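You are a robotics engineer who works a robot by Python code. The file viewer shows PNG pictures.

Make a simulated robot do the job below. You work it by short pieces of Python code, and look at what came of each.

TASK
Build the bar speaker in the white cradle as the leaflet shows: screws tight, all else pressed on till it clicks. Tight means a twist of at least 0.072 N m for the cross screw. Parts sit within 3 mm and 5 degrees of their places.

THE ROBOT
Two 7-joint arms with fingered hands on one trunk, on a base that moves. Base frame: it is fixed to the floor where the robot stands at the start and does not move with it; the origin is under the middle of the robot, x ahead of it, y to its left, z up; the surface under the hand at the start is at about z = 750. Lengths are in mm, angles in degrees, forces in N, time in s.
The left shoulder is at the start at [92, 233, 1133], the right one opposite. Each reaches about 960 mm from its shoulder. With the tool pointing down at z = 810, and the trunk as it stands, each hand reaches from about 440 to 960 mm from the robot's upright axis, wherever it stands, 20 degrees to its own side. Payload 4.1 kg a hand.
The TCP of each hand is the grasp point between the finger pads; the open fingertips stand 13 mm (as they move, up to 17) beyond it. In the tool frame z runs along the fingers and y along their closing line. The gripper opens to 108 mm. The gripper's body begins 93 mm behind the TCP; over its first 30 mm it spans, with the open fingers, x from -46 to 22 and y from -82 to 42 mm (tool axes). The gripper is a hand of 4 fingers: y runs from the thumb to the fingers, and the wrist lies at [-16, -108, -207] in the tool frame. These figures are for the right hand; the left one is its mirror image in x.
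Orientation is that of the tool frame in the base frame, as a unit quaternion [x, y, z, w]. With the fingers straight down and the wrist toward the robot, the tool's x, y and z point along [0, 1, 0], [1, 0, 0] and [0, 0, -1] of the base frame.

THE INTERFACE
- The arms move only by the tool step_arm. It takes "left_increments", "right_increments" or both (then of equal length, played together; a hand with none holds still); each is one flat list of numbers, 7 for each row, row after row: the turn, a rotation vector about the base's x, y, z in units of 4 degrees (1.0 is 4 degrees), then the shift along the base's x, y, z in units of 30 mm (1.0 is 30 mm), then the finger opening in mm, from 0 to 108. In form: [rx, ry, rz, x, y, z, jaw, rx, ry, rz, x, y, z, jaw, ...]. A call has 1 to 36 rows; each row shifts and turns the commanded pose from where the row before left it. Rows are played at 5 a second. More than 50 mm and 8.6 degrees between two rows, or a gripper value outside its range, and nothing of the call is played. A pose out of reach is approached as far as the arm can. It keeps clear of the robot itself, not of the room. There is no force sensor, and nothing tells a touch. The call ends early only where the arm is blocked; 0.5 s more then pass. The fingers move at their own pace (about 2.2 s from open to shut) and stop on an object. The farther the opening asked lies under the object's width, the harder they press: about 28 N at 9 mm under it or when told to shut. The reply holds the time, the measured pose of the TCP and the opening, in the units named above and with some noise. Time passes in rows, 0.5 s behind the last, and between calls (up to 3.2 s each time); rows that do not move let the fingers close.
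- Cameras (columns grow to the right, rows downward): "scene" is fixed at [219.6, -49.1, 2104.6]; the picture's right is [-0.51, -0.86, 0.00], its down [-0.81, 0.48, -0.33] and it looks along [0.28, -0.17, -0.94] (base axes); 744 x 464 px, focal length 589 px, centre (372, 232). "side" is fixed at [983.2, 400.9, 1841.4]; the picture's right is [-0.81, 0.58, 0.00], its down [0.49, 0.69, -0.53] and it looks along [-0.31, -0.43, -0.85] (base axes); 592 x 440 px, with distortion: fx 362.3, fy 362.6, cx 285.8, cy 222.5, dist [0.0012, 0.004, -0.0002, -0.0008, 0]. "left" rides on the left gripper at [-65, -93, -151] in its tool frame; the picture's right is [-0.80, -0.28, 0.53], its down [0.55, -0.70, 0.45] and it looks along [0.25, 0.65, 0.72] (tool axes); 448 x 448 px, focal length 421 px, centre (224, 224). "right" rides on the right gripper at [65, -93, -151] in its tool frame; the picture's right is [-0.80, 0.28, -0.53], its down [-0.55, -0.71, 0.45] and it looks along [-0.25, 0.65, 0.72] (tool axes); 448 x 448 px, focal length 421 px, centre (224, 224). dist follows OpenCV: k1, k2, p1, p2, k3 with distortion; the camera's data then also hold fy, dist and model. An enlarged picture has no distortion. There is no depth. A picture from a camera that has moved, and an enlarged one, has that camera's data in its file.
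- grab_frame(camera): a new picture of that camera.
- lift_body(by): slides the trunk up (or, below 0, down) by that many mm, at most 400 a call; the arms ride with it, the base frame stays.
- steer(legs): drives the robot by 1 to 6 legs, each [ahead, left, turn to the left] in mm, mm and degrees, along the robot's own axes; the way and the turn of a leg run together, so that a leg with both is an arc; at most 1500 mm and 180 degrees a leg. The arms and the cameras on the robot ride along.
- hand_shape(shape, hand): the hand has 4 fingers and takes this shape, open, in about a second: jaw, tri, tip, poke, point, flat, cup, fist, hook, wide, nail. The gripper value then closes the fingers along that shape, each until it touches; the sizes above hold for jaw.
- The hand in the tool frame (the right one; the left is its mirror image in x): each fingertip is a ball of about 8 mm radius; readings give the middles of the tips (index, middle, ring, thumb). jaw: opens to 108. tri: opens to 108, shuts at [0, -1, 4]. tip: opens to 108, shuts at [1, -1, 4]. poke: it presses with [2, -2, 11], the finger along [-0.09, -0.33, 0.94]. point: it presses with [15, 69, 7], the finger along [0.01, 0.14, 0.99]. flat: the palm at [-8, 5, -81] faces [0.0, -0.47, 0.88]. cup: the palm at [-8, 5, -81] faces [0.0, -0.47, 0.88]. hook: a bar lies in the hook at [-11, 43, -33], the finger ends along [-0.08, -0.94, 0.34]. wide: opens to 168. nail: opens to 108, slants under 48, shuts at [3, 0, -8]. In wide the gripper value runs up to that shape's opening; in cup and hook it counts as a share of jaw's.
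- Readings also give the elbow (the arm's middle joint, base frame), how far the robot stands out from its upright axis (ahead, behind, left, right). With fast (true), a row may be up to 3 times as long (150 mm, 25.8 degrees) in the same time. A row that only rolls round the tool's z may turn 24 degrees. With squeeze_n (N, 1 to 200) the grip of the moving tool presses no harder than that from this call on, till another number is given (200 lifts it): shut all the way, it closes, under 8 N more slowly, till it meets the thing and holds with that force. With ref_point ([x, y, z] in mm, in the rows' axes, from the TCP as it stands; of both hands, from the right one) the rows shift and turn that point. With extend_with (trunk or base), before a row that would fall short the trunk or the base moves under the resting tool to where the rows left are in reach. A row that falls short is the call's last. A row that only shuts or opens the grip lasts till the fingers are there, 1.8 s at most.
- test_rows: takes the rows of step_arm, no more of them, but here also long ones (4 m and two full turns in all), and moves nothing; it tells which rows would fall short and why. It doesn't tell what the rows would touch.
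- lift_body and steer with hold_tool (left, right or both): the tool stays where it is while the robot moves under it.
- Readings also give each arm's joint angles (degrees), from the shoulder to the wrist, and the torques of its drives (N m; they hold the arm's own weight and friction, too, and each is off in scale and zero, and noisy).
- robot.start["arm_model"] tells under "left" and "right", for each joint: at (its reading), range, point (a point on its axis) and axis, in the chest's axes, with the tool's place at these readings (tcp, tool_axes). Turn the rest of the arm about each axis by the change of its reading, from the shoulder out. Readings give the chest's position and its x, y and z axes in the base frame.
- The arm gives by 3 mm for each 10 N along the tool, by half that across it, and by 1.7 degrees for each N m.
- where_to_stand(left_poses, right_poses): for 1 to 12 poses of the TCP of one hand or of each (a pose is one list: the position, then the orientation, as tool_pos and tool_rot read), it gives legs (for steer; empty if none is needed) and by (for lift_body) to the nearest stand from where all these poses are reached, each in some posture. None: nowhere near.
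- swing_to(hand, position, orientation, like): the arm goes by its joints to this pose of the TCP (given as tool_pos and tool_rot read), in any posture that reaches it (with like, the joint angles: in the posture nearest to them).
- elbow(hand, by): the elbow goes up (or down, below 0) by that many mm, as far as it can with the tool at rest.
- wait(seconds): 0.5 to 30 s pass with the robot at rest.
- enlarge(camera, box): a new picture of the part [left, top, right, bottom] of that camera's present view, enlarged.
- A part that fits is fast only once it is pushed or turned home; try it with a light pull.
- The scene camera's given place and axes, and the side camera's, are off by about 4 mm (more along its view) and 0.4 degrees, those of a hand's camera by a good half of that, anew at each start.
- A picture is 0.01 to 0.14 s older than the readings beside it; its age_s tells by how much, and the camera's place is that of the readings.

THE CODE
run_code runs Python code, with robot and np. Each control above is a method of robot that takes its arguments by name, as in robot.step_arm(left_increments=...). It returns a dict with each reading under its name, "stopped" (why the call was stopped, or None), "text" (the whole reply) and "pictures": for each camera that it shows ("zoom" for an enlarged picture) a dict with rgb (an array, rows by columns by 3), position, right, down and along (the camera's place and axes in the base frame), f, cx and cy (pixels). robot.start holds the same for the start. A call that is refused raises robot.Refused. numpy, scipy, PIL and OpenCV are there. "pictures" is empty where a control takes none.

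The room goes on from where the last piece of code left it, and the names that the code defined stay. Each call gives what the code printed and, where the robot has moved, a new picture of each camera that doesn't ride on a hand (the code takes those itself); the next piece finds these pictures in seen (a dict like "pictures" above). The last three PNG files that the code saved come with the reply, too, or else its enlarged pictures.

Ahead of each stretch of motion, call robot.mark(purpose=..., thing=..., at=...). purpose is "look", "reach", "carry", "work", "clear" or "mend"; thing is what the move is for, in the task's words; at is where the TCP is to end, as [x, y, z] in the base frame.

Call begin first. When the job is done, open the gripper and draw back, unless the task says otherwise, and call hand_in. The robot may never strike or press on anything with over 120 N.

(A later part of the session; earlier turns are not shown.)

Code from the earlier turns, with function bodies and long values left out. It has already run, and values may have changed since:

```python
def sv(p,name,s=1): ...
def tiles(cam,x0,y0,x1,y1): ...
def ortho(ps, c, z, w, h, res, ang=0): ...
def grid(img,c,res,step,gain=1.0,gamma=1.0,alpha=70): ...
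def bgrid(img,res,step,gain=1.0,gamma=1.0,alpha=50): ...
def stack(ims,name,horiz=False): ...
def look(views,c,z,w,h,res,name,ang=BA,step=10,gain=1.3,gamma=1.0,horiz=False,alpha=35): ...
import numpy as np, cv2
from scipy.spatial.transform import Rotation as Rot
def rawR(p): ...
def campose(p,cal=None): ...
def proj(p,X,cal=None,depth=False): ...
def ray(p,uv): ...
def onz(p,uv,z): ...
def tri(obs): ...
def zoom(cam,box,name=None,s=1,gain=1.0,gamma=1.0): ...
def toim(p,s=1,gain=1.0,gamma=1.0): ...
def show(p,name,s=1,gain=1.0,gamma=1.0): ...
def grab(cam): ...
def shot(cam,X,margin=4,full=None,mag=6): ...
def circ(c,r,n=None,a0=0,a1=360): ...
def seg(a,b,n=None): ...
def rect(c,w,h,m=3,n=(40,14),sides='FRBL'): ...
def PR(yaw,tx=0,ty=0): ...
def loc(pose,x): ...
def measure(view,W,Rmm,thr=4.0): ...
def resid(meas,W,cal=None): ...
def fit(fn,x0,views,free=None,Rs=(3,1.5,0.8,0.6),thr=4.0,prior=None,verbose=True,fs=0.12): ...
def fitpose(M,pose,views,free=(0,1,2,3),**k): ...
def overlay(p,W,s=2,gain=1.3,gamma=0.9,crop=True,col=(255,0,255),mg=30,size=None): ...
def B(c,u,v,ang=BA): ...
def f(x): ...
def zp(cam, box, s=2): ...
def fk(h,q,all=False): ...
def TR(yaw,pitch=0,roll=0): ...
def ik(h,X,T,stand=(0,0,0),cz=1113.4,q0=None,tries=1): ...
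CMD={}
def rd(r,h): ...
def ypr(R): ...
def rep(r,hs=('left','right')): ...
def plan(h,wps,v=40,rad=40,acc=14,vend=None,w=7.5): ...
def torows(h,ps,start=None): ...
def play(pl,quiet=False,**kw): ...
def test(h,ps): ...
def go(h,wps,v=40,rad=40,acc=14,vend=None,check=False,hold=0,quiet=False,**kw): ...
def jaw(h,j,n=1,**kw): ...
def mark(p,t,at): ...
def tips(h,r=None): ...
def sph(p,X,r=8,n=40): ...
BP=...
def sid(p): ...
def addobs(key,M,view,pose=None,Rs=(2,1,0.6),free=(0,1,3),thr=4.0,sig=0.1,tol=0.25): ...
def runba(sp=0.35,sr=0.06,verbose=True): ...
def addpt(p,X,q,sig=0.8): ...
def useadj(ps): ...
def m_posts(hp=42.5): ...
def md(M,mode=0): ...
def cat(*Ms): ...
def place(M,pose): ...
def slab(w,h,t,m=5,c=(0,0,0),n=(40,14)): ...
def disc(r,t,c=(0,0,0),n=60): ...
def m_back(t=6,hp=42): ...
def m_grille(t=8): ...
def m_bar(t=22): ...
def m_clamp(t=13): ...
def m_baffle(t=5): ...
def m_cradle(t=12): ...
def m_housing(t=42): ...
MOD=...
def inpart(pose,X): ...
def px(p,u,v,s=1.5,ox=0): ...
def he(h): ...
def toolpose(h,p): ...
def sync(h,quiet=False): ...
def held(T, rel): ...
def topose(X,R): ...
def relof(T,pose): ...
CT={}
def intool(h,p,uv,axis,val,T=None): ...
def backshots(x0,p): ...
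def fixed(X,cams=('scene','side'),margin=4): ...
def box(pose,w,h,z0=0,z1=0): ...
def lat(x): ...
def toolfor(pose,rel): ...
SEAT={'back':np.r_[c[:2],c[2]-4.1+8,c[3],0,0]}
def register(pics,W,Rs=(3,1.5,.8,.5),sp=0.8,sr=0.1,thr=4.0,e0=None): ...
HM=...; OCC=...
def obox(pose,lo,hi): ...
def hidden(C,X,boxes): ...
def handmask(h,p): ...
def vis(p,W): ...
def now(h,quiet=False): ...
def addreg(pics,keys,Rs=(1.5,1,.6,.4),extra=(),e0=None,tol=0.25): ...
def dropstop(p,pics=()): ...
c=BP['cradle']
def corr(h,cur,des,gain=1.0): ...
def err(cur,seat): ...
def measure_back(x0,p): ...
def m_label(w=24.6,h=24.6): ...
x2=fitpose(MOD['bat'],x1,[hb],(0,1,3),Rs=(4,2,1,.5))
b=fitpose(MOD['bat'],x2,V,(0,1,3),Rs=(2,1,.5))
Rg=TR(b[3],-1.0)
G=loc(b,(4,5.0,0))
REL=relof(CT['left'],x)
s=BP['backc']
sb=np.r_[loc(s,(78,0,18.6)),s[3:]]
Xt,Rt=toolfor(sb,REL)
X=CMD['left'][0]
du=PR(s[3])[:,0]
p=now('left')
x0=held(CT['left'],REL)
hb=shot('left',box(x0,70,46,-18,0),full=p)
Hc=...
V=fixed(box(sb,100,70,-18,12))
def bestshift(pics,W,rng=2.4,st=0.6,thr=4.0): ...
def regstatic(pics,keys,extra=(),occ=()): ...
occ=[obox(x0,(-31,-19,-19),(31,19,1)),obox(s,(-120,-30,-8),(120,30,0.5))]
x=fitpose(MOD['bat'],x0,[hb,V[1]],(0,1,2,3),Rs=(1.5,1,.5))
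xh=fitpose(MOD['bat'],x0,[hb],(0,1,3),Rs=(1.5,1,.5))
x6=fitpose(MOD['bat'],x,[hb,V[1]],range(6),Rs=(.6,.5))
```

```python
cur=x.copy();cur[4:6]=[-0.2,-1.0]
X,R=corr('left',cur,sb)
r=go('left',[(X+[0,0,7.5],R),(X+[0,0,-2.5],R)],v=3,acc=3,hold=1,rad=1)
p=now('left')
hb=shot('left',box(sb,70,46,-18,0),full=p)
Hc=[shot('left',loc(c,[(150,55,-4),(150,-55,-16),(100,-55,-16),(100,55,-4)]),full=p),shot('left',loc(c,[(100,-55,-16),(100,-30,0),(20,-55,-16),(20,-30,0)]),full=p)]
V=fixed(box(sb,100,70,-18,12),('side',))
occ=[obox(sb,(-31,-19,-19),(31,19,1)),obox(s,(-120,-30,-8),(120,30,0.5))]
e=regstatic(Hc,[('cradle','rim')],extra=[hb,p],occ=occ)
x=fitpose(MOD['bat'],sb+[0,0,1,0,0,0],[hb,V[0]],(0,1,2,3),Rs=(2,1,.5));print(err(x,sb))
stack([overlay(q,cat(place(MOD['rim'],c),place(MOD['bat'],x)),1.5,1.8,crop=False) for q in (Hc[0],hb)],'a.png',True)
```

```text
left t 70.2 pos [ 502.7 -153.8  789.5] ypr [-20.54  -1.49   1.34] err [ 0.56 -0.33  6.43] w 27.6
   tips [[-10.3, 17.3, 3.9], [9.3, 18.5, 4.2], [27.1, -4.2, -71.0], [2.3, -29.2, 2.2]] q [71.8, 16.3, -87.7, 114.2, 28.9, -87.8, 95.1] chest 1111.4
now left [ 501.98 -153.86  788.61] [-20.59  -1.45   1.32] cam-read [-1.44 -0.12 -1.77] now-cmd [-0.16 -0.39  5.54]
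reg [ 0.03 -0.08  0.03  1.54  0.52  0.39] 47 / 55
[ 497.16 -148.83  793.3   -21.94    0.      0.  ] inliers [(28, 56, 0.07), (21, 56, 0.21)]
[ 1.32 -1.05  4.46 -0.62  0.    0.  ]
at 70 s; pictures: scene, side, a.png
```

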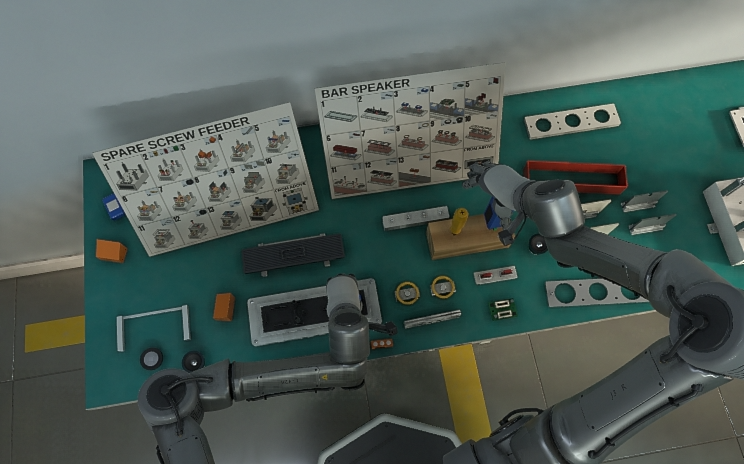

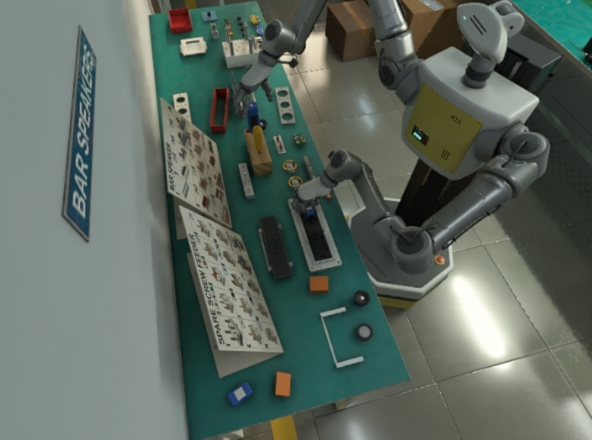

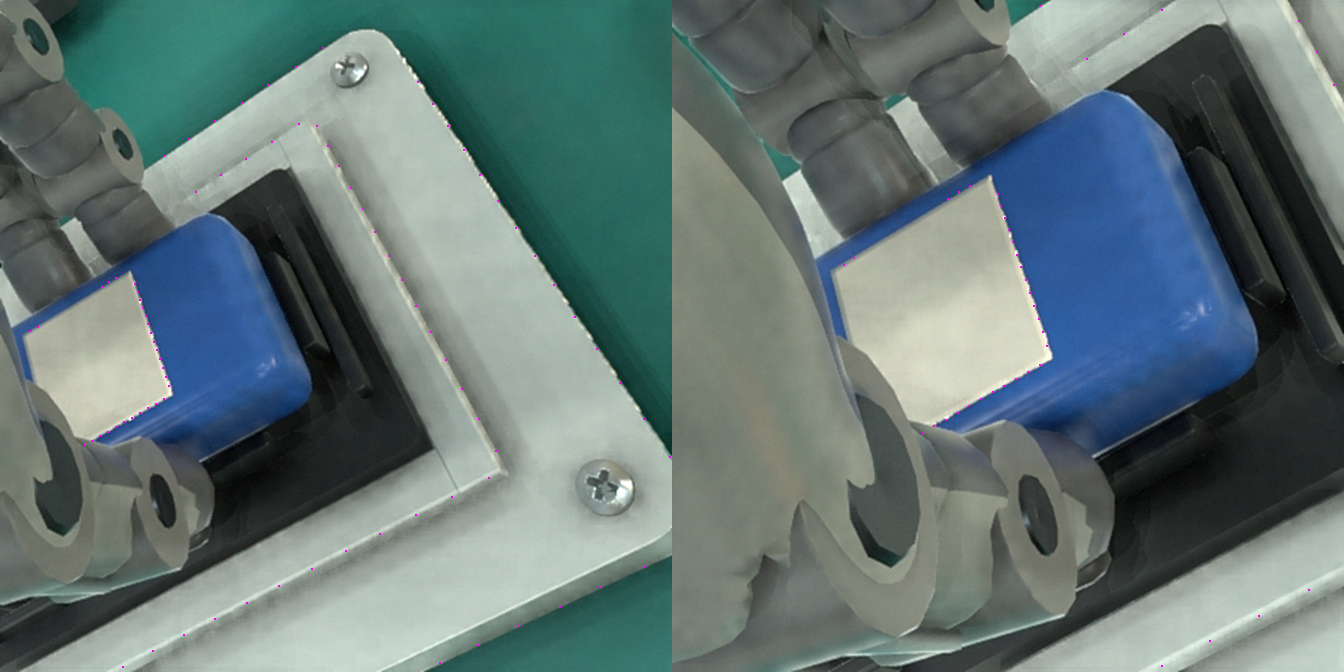

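```python
mark('work','battery',(sb[0],sb[1],792))
X,R,_=CMD['left']
play({'left':[(X+[0,0,4],R,46),(X+[0,0,5],R,46)]},quiet=True,squeeze_n=200)
sync('left');Rp=TR(s[3],-1.0);C=sb[:2]-(Rp@[0,-1,0])[:2]
r=go('left',[(np.r_[CMD['left'][0][:2],806],None,46),(np.r_[C,810],Rp,30)],v=12,acc=8,rad=3,quiet=True)
r=jaw('left',0)
p=now('left')
hb=shot('left',box(sb,70,46,-18,0),full=p)
Hc=[shot('left',loc(c,[(150,55,-4),(150,-55,-16),(100,-55,-16),(100,55,-4)]),full=p),shot('left',loc(c,[(100,-55,-16),(100,-30,0),(20,-55,-16),(20,-30,0)]),full=p)]
V=fixed(box(sb,100,70,-18,12),('side',))
e=regstatic(Hc,[('cradle','rim')],extra=[hb,p],occ=occ)
x=fitpose(MOD['bat'],sb+[0,0,1,0,0,0],[hb,V[0]],(0,1,2,3),Rs=(2,1,.5));print(err(x,sb))
stack([overlay(q,cat(place(MOD['rim'],c),place(MOD['bat'],x)),1.5,1.8,crop=False) for q in (Hc[0],hb)],'a.png',True)
```

```text
now left [ 502.23 -153.84  788.18] [-20.61  -1.38   1.28] cam-read [ 0.05  0.52 -1.23] now-cmd [ 0.08 -0.37  0.11]
left t 73.9 pos [ 499.1 -147.8  808.7] ypr [-21.44  -1.15   0.05] err [-0.45  0.54 -1.3 ] w 0.0
   tips [[-9.6, 3.1, 4.3], [8.1, 4.7, 5.3], [26.6, -8.4, -59.6], [-0.4, -8.3, 3.8]] q [72.3, 18.3, -85.2, 117.5, 30.8, -88.3, 94.2] chest 1111.4
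now left [ 498.54 -148.41  808.8 ] [-21.45  -1.1   -0.01] cam-read [-1.12 -1.22  0.19] now-cmd [-1.01 -0.07 -1.2 ]
reg [ 0.01 -0.02 -0.04  1.86  0.93  0.44] 48 / 48
[ 497.61 -149.02  792.64  -22.06    0.      0.  ] inliers [(23, 56, 0.06), (13, 56, 0.25)]
[ 1.33 -0.56  3.81 -0.74  0.    0.  ]
at 74 s; pictures: scene, side, a.png
```

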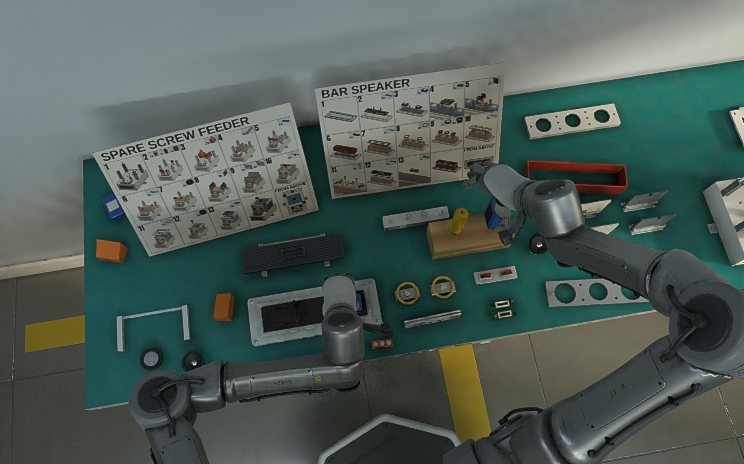

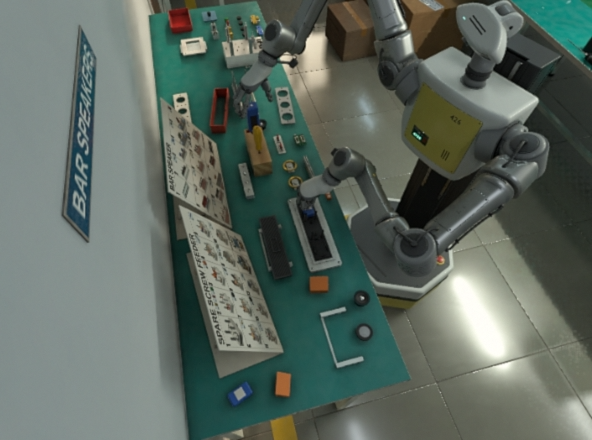

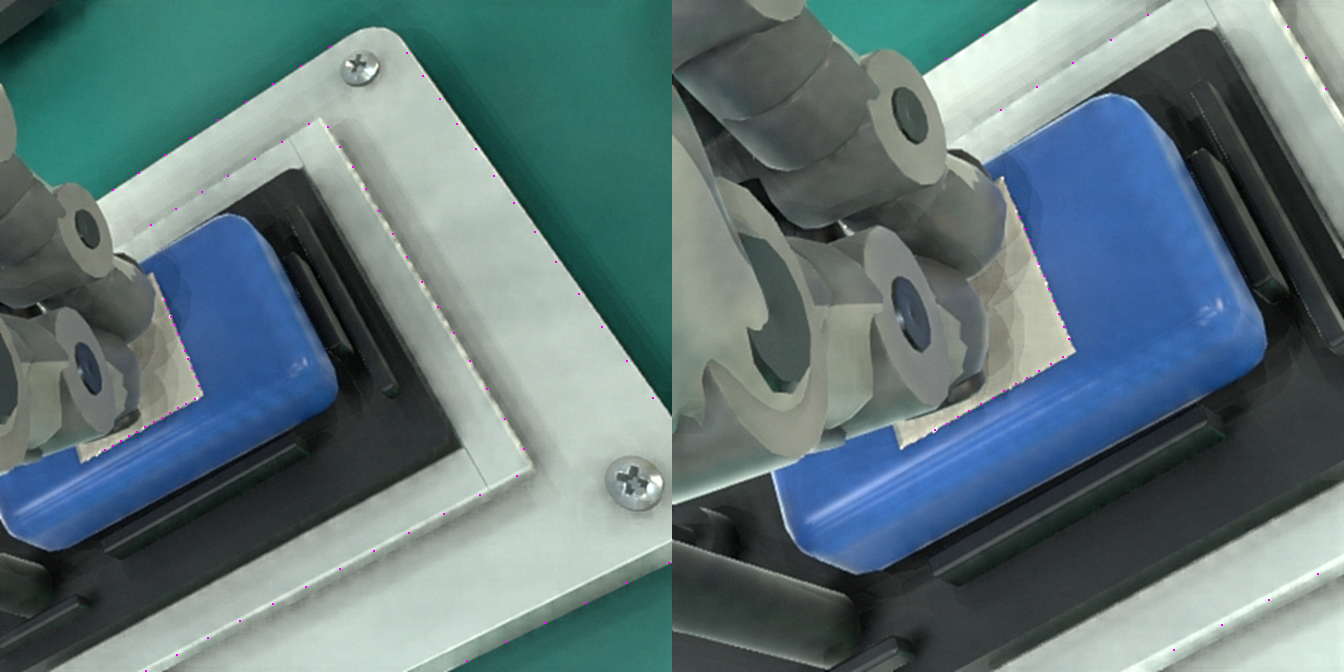

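```python
HM.pop(sid(p),None)
x6=fitpose(MOD['bat'],x,[hb,V[0]],range(6),Rs=(1,.6,.5));print(err(x6,sb))
def rbox_sil(p,pose,w,h,t,r,n=90):
    """silhouette of a rounded box whose top middle is at pose"""
    R=PR(*pose[3:6]);cs=loc(pose,[(a*(w/2-r),b*(h/2-r),z) for a in(-1,1) for b in(-1,1) for z in(-r,-t+r)]);C=campose(p)[0]
    d=cs.mean(0)-C;d/=np.linalg.norm(d);e1=np.cross(d,[.3,.5,.8]);e1/=np.linalg.norm(e1);e2=np.cross(d,e1)
    from scipy.spatial import ConvexHull
    q=np.c_[(cs-C)@e1,(cs-C)@e2]/((cs-C)@d)[:,None];hv=ConvexHull(q).vertices;o=[]
    for i,j in zip(hv,np.roll(hv,-1)):
        n_=np.cross(cs[i]-C,cs[j]-C);n_/=np.linalg.norm(n_)
        if n_@(cs.mean(0)-C)>0:n_=-n_
        o.append(seg(cs[i]+r*n_,cs[j]+r*n_,10))
    return md(np.vstack(o))
stack([overlay(q,cat(rbox_sil(q,xx,60,36,18.3,4),place(MOD['bat'],xx)),gain=1.8,size=720) for q,xx in ((hb,x6),(V[0][0],x6))],'a.png',True)
stack([overlay(q,cat(rbox_sil(q,xx,60,36,18.3,4),place(MOD['bat'],xx)),gain=1.8,size=720) for q,xx in ((hb,x),(V[0][0],x))],'b.png',True)
```

```text
[ 497.97 -148.74  792.33  -21.06    0.65    4.35] inliers [(33, 56, 0.04), (19, 56, 0.23)]
[ 0.94 -0.33  3.49  0.26  0.65  4.35]
at 74 s; pictures: a.png, b.png
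```

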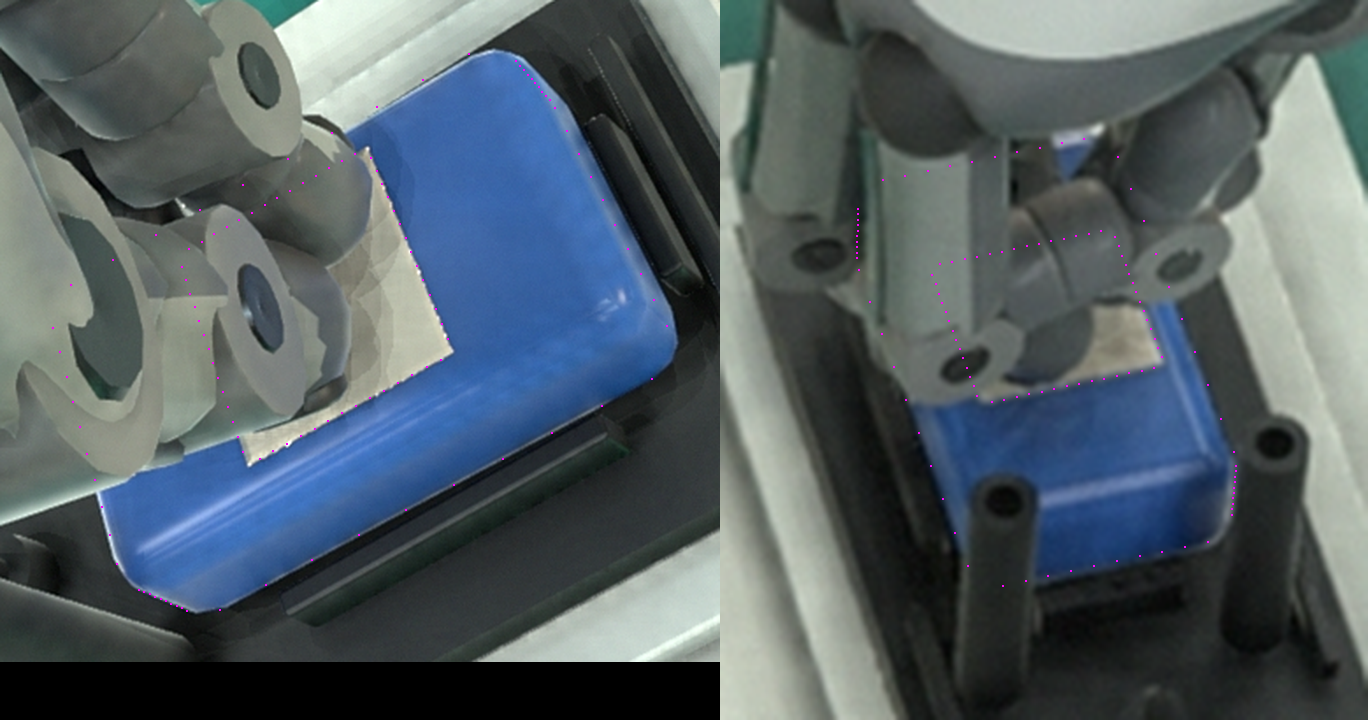

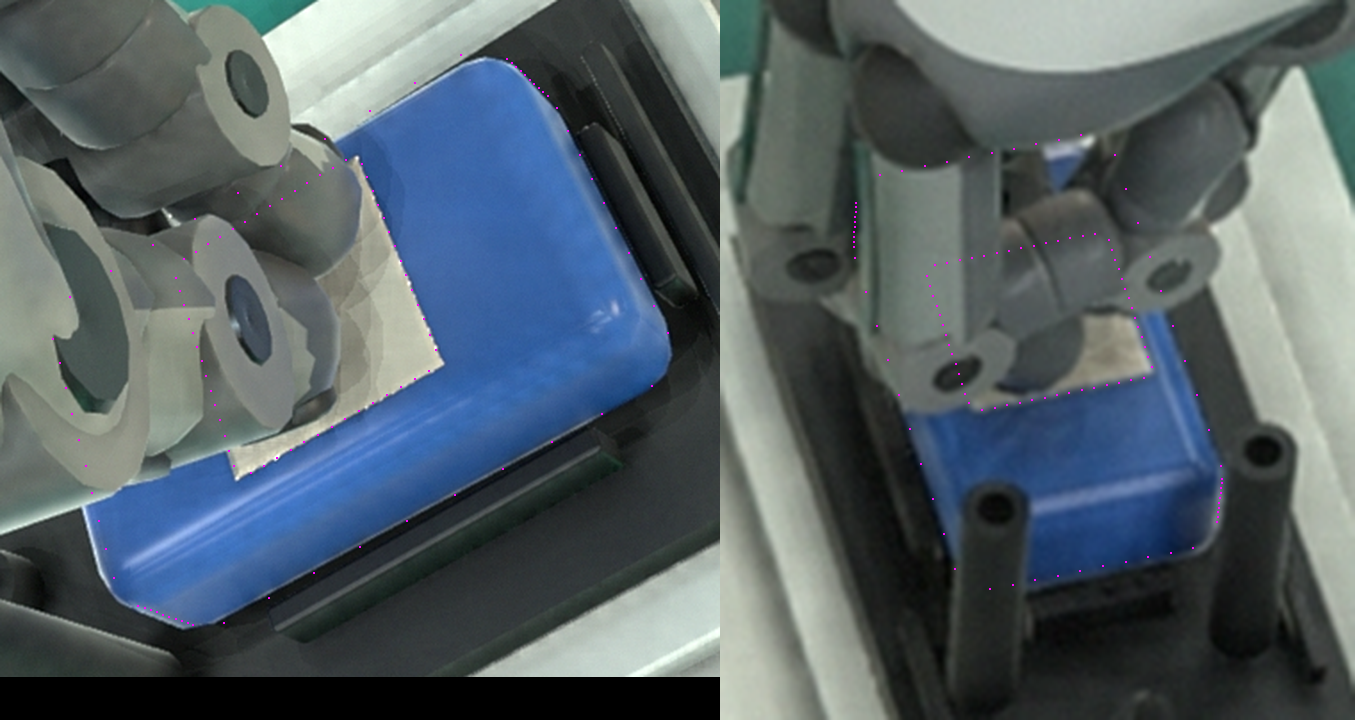

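```python
def fitbat(x0,views,free=range(6),Rs=(1.5,1,.5)):
    vs=[v if isinstance(v,dict) else v[0] for v in views]
    def sil(k,x):
        key=(k,);M=SIL[k];return cat(place(MOD['bat'],x),place(M,x))
    SIL={}
    for k,v in enumerate(vs):
        W=rbox_sil(v,x0,60,36,18.3,4);R=PR(*x0[3:6]);SIL[k]=np.c_[(W[:,:3]-x0[:3])@R,W[:,3:6]@R,W[:,6]]
    return fit(lambda x,k:sil(k,x),x0,views,free,Rs=Rs)[0]
handmask('left',p);x7=fitbat(x6,[hb,V[0]]);print(err(x7,sb))
sync('left');X,R,_=CMD['left'];du=PR(s[3])[:,0]
C=loc(sb,(0,1.0,0))[:2]
r=go('left',[(np.r_[C,803.5],R,0),(np.r_[C+1.5*du[:2],800],R,0)],v=2,acc=3,hold=1,rad=0)
p=now('left')
def batstate(x0,p,h='left'):
    hb=shot(h,box(sb,70,46,-18,0),full=p);sg=np.sign(inpart(s,sb[:3])[0])
    Hc=[shot(h,loc(c,[(150,55,-4),(150,-55,-16),(100,-55,-16),(100,55,-4)]),full=p),shot(h,loc(c,[(100,-55,-16),(100,-30,0),(20,-55,-16),(20,-30,0)]),full=p)]
    V=fixed(box(sb,100,70,-18,12),('side',))
    e=regstatic(Hc,[('cradle','rim')],extra=[hb,p],occ=occ)
    x=fitbat(x0,[hb,V[0]],Rs=(2.5,1.5,1,.5));print('battery',err(x,sb))
    stack([overlay(q,cat(rbox_sil(q,x,60,36,18.3,4),place(MOD['bat'],x)),gain=1.8,size=720) for q in (hb,V[0][0])],'a.png',True);return x
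x=batstate((x7+sb)/2,p)
```

```text
[ 497.53 -149.08  792.68  -22.73   -1.24    1.6 ] inliers [(38, 116, 0.08), (37, 116, 0.27)]
[ 1.42 -0.62  3.84 -1.42 -1.24  1.6 ]
now left [ 498.54 -148.41  808.8 ] [-21.45  -1.1   -0.01] cam-read [-1.12 -1.22  0.19] now-cmd [-1.01 -0.07 -1.2 ]
left t 75.7 pos [ 499.6 -149.1  803.9] ypr [-21.44  -1.43  -0.14] err [0.59 0.64 3.9 ] w 0.0
   tips [[-9.9, 7.4, 5.0], [10.8, -11.6, -4.9], [26.8, -4.9, -70.9], [-3.2, 1.3, 0.1]] q [72.4, 18.1, -86.3, 116.9, 30.1, -87.4, 95.0] chest 1111.6
now left [ 499.59 -149.33  803.96] [-21.41  -1.38  -0.04] cam-read [-0.01 -0.47  0.11] now-cmd [0.59 0.41 3.96]
reg [ 0.   -0.02 -0.    0.54  0.31 -0.45] 48 / 48
[ 498.13 -150.05  791.14  -21.13   -2.56    3.88] inliers [(40, 116, 0.08), (31, 116, 0.11)]
battery [ 2.1   0.29  2.3   0.18 -2.56  3.88]
at 76 s; pictures: scene, side, a.png
```

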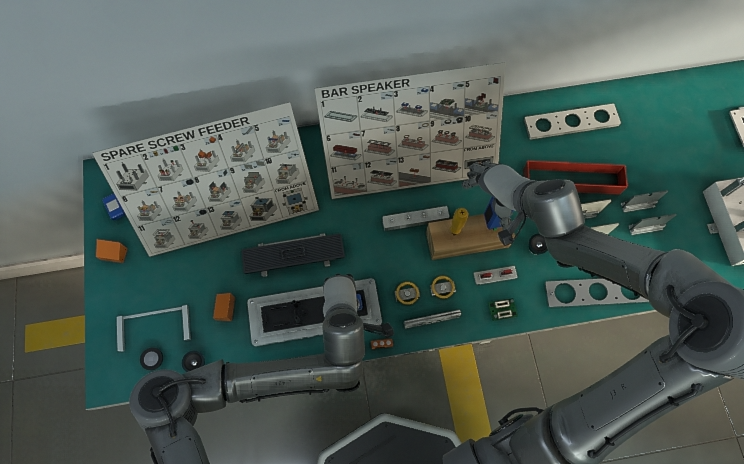

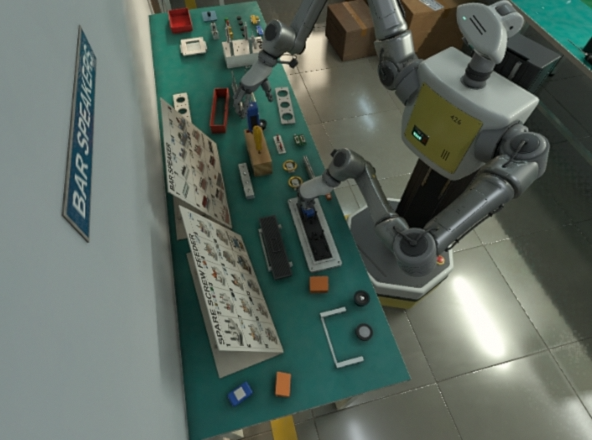

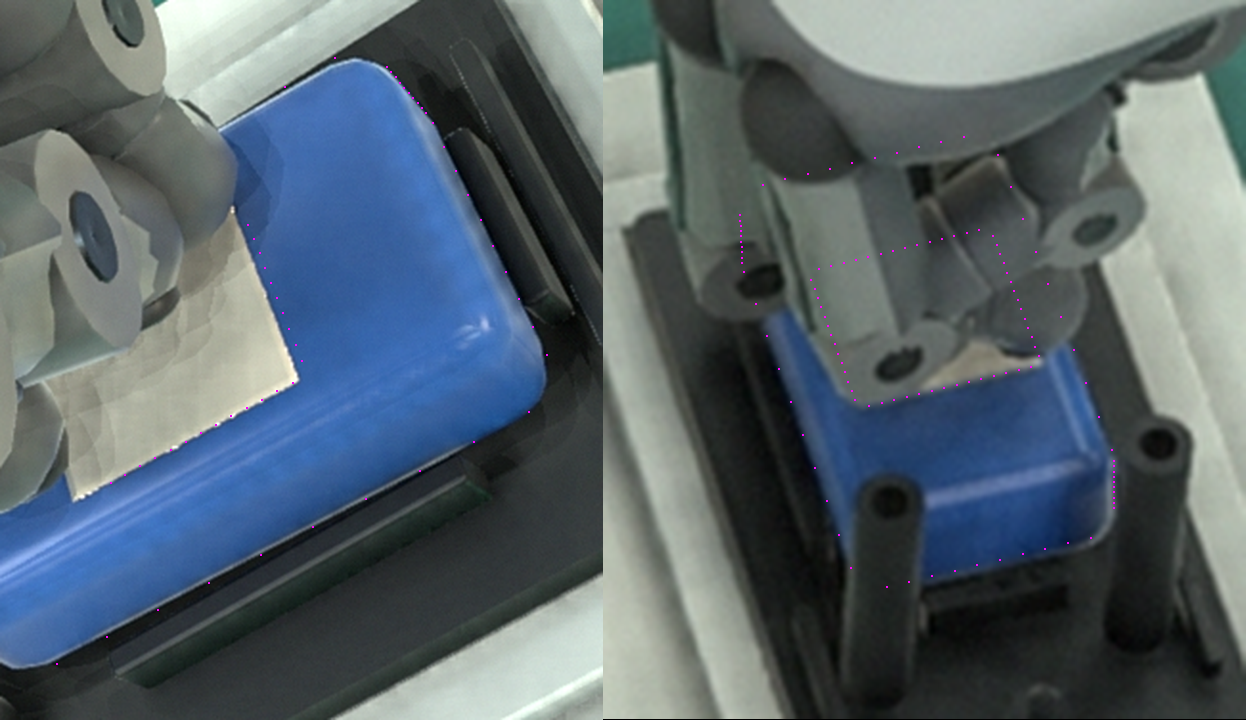

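```python
X,R,_=CMD['left']
play({'left':[(X+[0,0,5],R,14),(X+[0,0,8],R,14),(X+[0,0,8],R,10)]},quiet=False)
sync('left');X,R,_=CMD['left'];C=loc(sb,(0,0,0))[:2]
r=go('left',[(np.r_[C,806],R,10),(np.r_[C,795],R,10)],v=3,acc=3,hold=1,rad=0)
p=now('left');x=batstate(sb+[0,0,1,0,0,0],p)
```

```text
left t 77.1 pos [ 499.2 -148.2  808.7] ypr [-21.35  -1.05   0.12] err [0.19 1.54 0.7 ] w 10.3
   tips [[-9.1, 12.1, 3.9], [9.9, 13.7, 4.1], [26.1, -8.0, -59.9], [-0.4, -13.3, 2.7]] q [72.8, 18.3, -85.7, 117.3, 31.0, -87.9, 94.7] chest 1111.6
now left [ 499.28 -148.41  809.5 ] [-21.43  -1.11   0.04] cam-read [ 0.17 -0.42  1.59] now-cmd [0.28 1.33 1.5 ]
left t 79.0 pos [ 498.7 -149.6  801.4] ypr [-21.44  -1.33  -0.08] err [ 0.08 -1.62  6.4 ] w 10.5
   tips [[-9.1, 12.1, 3.9], [9.9, 13.7, 4.1], [26.1, -8.0, -59.9], [-0.5, -15.4, 4.3]] q [71.9, 18.0, -86.4, 116.6, 29.8, -87.4, 94.7] chest 1110.5
now left [ 498.84 -149.61  800.77] [-21.34  -1.34  -0.04] cam-read [ 0.27 -0.02 -1.25] now-cmd [ 0.22 -1.63  5.77]
reg [ 0.03  0.01 -0.07  0.25  0.91  0.16] 47 / 48
[ 497.83 -148.25  789.4   -22.19   -2.2    -2.37] inliers [(34, 116, 0.12), (48, 116, 0.1)]
battery [ 0.54 -0.64  0.57 -0.88 -2.2  -2.37]
at 79 s; pictures: scene, side, a.png
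```

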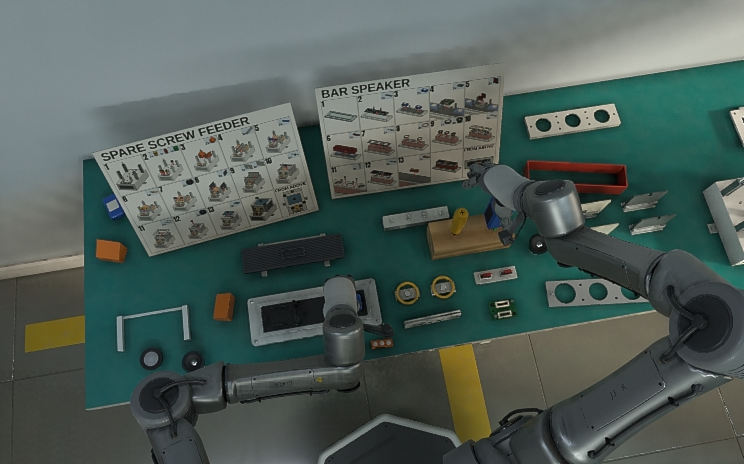

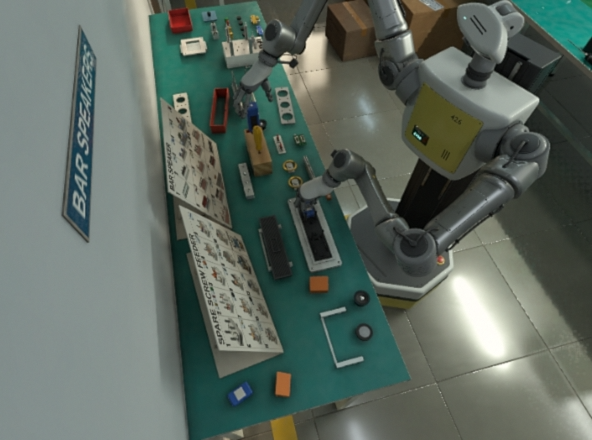

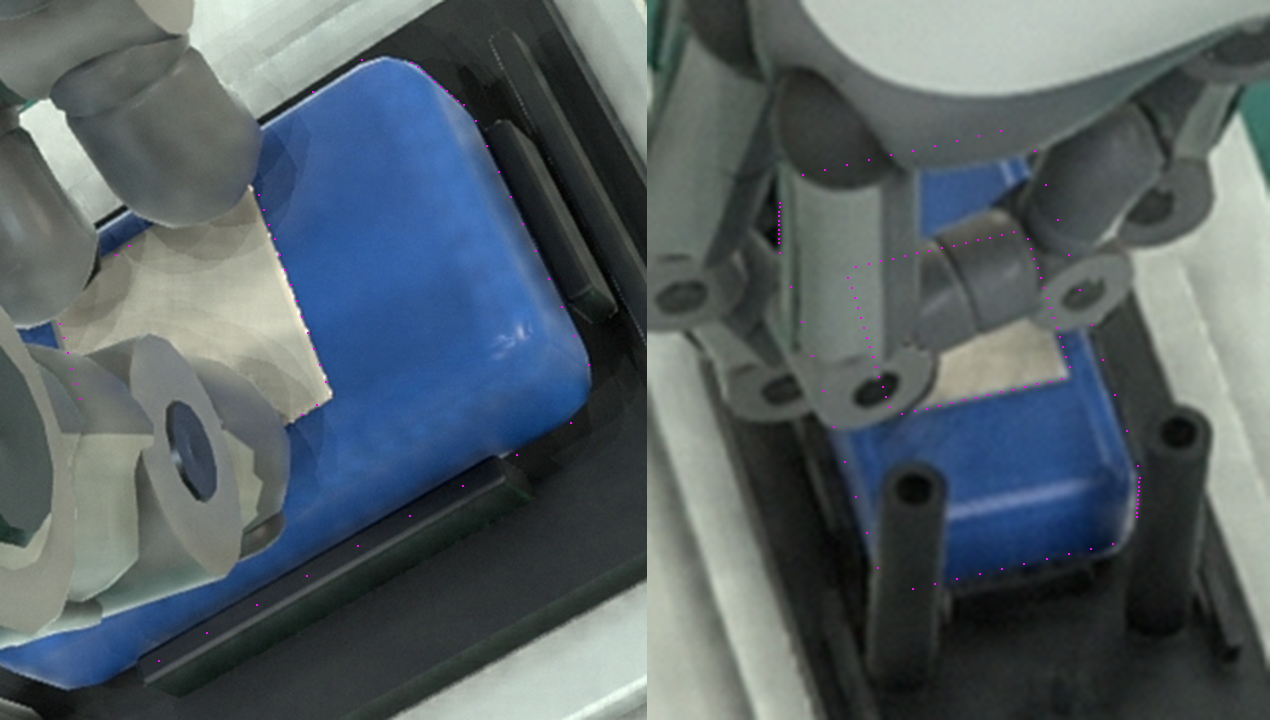

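```python
r=go('left',[(np.r_[C,792],R,10)],v=3,acc=4);p=now('left')
r=go('left',[(np.r_[C,805],R,16),(np.r_[C,805.5],R,46)],v=10,acc=8,rad=0,hold=2,quiet=True)
p=now('left');x=batstate(sb,p)
```

```text
left t 79.9 pos [ 499.6 -150.1  801.2] ypr [-21.6   -1.75  -0.08] err [ 0.98 -2.12  9.2 ] w 10.5
   tips [[-8.5, 11.0, 4.2], [8.9, 12.2, 3.8], [26.1, -8.0, -59.9], [0.1, -16.0, 3.1]] q [71.7, 18.0, -86.5, 116.5, 29.2, -87.2, 94.7] chest 1111.7
now left [ 499.73 -149.72  801.02] [-21.52  -1.74  -0.14] cam-read [ 0.25  0.76 -0.35] now-cmd [ 1.1  -1.74  9.02]
now left [ 498.27 -149.    805.3 ] [-21.45  -1.13   0.01] cam-read [-2.05 -0.2  -0.4 ] now-cmd [-0.35 -1.02 -0.2 ]
reg [-0.01 -0.01 -0.    1.92  0.35 -0.12] 56 / 56
[ 498.77 -148.35  789.68  -21.73    1.32   -0.88] inliers [(64, 116, 0.1), (65, 116, 0.14)]
battery [ 0.29  0.27  0.85 -0.41  1.32 -0.88]
at 82 s; pictures: scene, side, a.png
```

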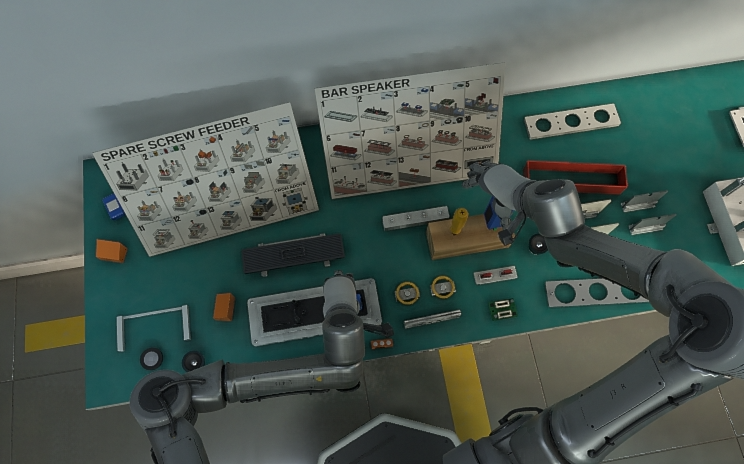

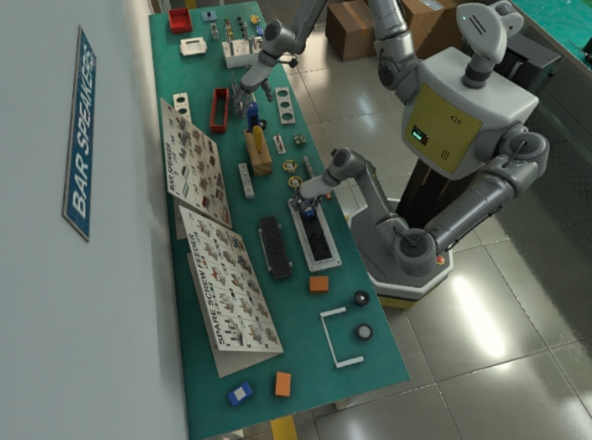

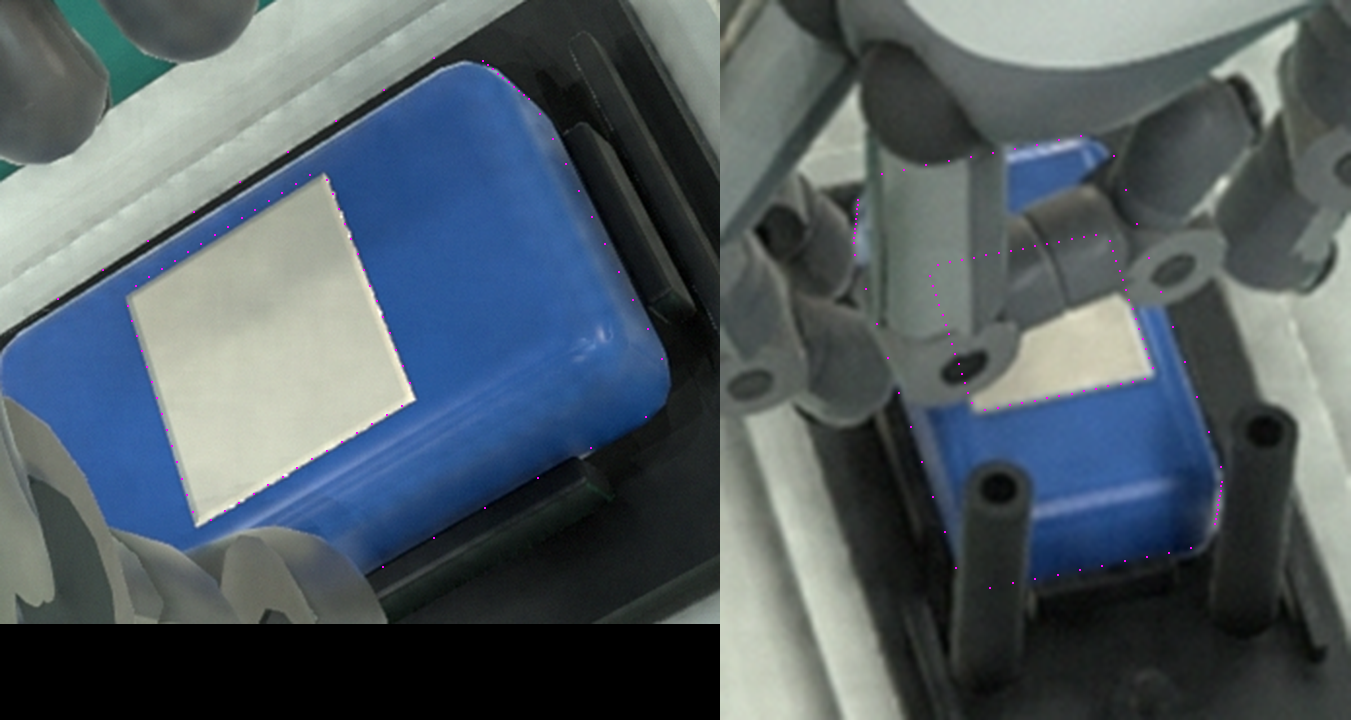

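```python
xb0=x.copy();sync('left');R=CMD['left'][1];C=loc(sb,(0,0.5,0))[:2]
V0=fixed(box(s,250,70,0,42),('side',))
r=go('left',[(np.r_[C,787.5],R,46)],v=8,acc=6,quiet=True)
r=jaw('left',0,squeeze_n=8);p=now('left')
r=go('left',[(np.r_[C,790.2],R,0)],v=2,acc=3,hold=1);p=now('left')
x=batstate(xb0+[0,0,1,0,0,0],p)
V1=fixed(box(s,250,70,0,42),('side',))
xa=fitpose(MOD['backtop'],s,V0,(0,1),Rs=(1,.5));xb=fitpose(MOD['backtop'],xa,V1,(2,5),Rs=(2,1,.5))
```

```text
now left [ 498.27 -149.    805.3 ] [-21.45  -1.13   0.01] cam-read [-2.05 -0.2  -0.4 ] now-cmd [-0.35 -1.02 -0.2 ]
left t 84.2 pos [ 499.2 -147.6  787.6] ypr [-21.44  -1.15   0.05] err [0.11 0.56 0.1 ] w 31.6
   tips [[-10.4, 22.4, 4.1], [8.5, 21.6, 4.4], [26.1, -8.1, -65.7], [1.7, -25.9, 3.5]] q [71.1, 18.0, -87.7, 115.8, 28.6, -86.2, 95.0] chest 1111.8
now left [ 499.57 -148.31  787.48] [-21.48  -1.08   0.  ] cam-read [ 0.75 -1.42 -0.24] now-cmd [ 0.49 -0.15 -0.02]
left t 85.3 pos [ 500.  -148.   789.3] ypr [-21.44  -1.15   0.05] err [ 0.91  0.16 -0.9 ] w 31.3
   tips [[-9.4, 21.7, 4.0], [8.5, 21.6, 4.4], [27.1, -4.1, -71.7], [1.7, -25.9, 3.5]] q [71.2, 18.0, -87.5, 116.1, 28.7, -86.5, 95.0] chest 1111.8
now left [ 499.04 -147.95  789.71] [-21.42  -1.13   0.03] cam-read [-1.92  0.1   0.83] now-cmd [-0.05  0.21 -0.49]
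reg [ 0.02 -0.   -0.01  2.15  0.7  -0.84] 47 / 47
[ 497.54 -147.22  791.84  -21.04    1.33   -1.52] inliers [(53, 116, 0.11), (39, 116, 0.18)]
battery [-0.31 -1.29  3.01  0.28  1.33 -1.52]
[526.84 -75.79 770.23 -21.32   0.     0.  ] inliers [(81, 180, 0.15)]
[526.84 -75.79 773.74 -21.32   0.    -1.47] inliers [(56, 180, 0.21)]
at 85 s; pictures: scene, side, a.png
```

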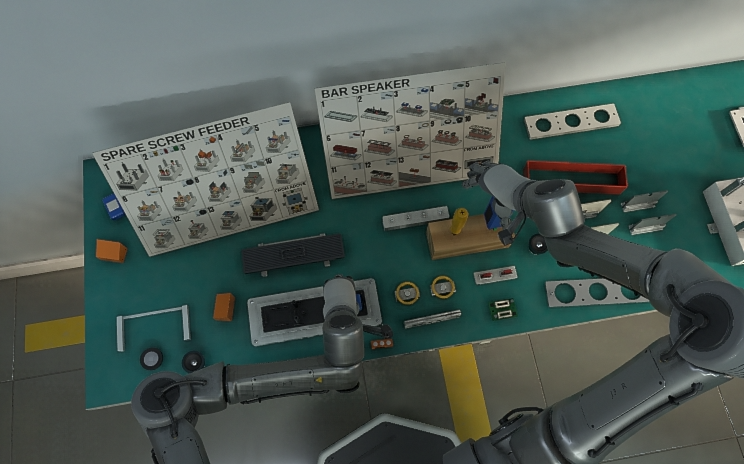

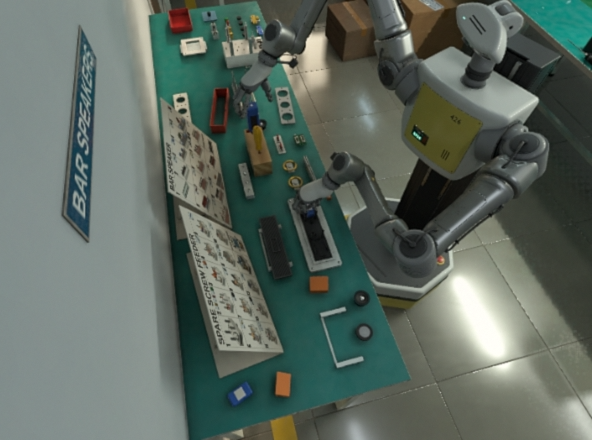

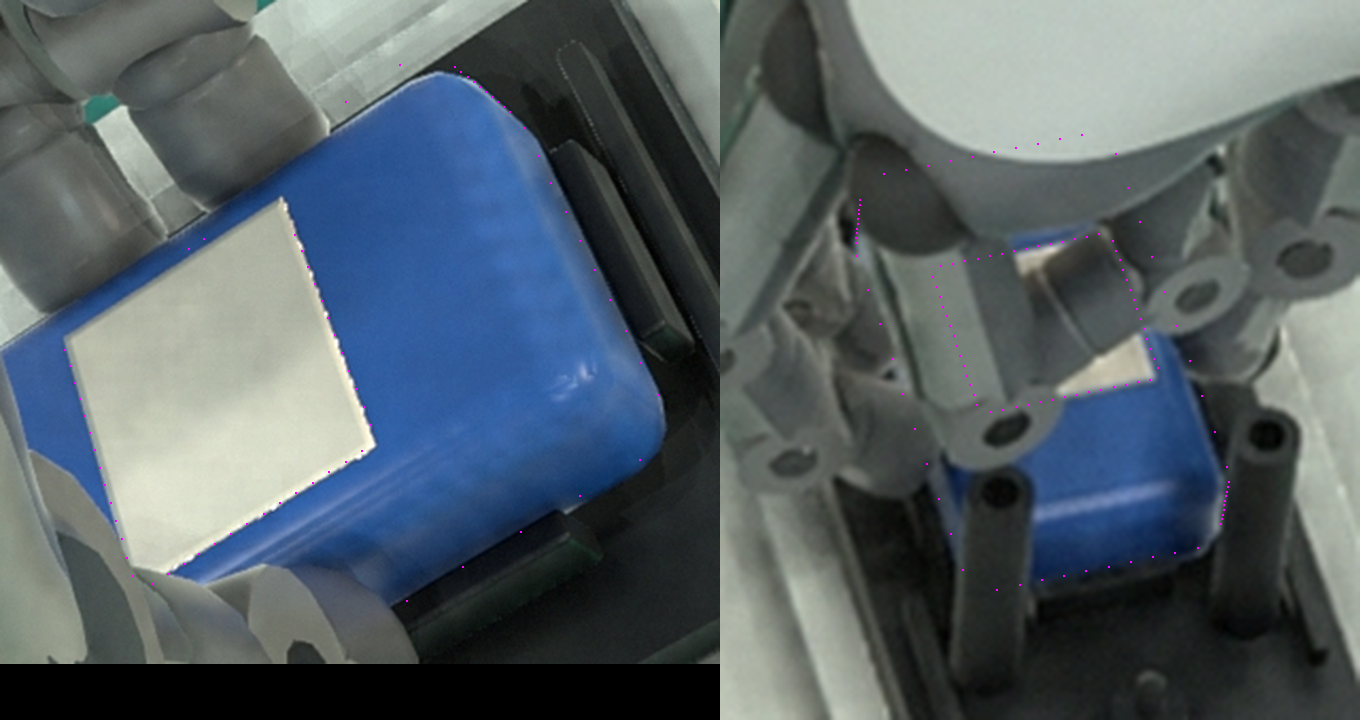

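```python
r=go('left',[(np.r_[C,786.5],R,0)],v=2,acc=3,quiet=True)
mark('clear','battery',(C[0],C[1],850))
play({'left':[(np.r_[C,787],R,48)]*2},quiet=True)
r=go('left',[(np.r_[C,850],R,52)],v=25,acc=10)
p=now('left')
V=fixed(box(s,250,70,0,42))
xa=fitpose(MOD['backtop'],s,V,(0,1,2,3,5),Rs=(1.5,1,.5));print(err(xa,s))
x=fitpose(MOD['bat'],xb0,V,(0,1,2,3),Rs=(1.5,1,.5));print(err(x,sb))
# stands for battery 2
b=BP['bat2'];q=lambda R:[float(a) for a in Rot.from_matrix(R).as_quat()]
print(robot.where_to_stand(left_poses=[[float(b[0]),float(b[1]),766.]+q(TR(b[3])),[float(b[0]),float(b[1]),860.]+q(TR(b[3]))])['text'])
print(robot.where_to_stand(left_poses=[[float(b[0]),float(b[1]),766.]+q(TR(b[3])),[555.,-2.,790.]+q(TR(-21))])['text'])
print(r['stands out'],r['robot x, y, heading'])
look(V,s[:2],s[2]+19,280,90,0.19,'a.png',ang=s[3],gain=1.8,step=10,alpha=20)
```

```text
left t 89.2 pos [ 500.  -149.1  850.3] ypr [-21.6   -1.14   0.05] err [ 0.91 -0.94  0.3 ] w 50.7
   tips [[-9.6, 33.8, 4.5], [8.7, 32.9, 3.4], [26.5, -7.4, -59.7], [3.2, -33.2, 2.7]] q [75.7, 19.1, -81.8, 119.8, 35.6, -90.6, 94.0] chest 1111.9
now left [ 499.88 -148.9   849.92] [-21.43  -1.13   0.03] cam-read [-0.24  0.41 -0.76] now-cmd [ 0.79 -0.73 -0.08]
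[526.27 -75.36 770.44 -21.29   0.    -0.06] inliers [(90, 180, 0.07), (80, 180, 0.25)]
[ 0.29 -0.64  0.2   0.02  0.   -0.06]
[ 498.   -147.71  790.03  -21.      1.32   -0.88] inliers [(4, 56, 0.08), (56, 56, 0.04)]
[-0.03 -0.68  1.19  0.32  1.32 -0.88]
legs: [[375.0, 75.0, 0.0]]
by: 0.0
legs: [[300.0, 225.0, 0.0], [0.0, 0.0, -15.0]]
by: -100.0
[572.0, 289.0, 320.0, 556.0] [0.5, -1.5, 0.3]
at 89 s; pictures: scene, side, a.png
```

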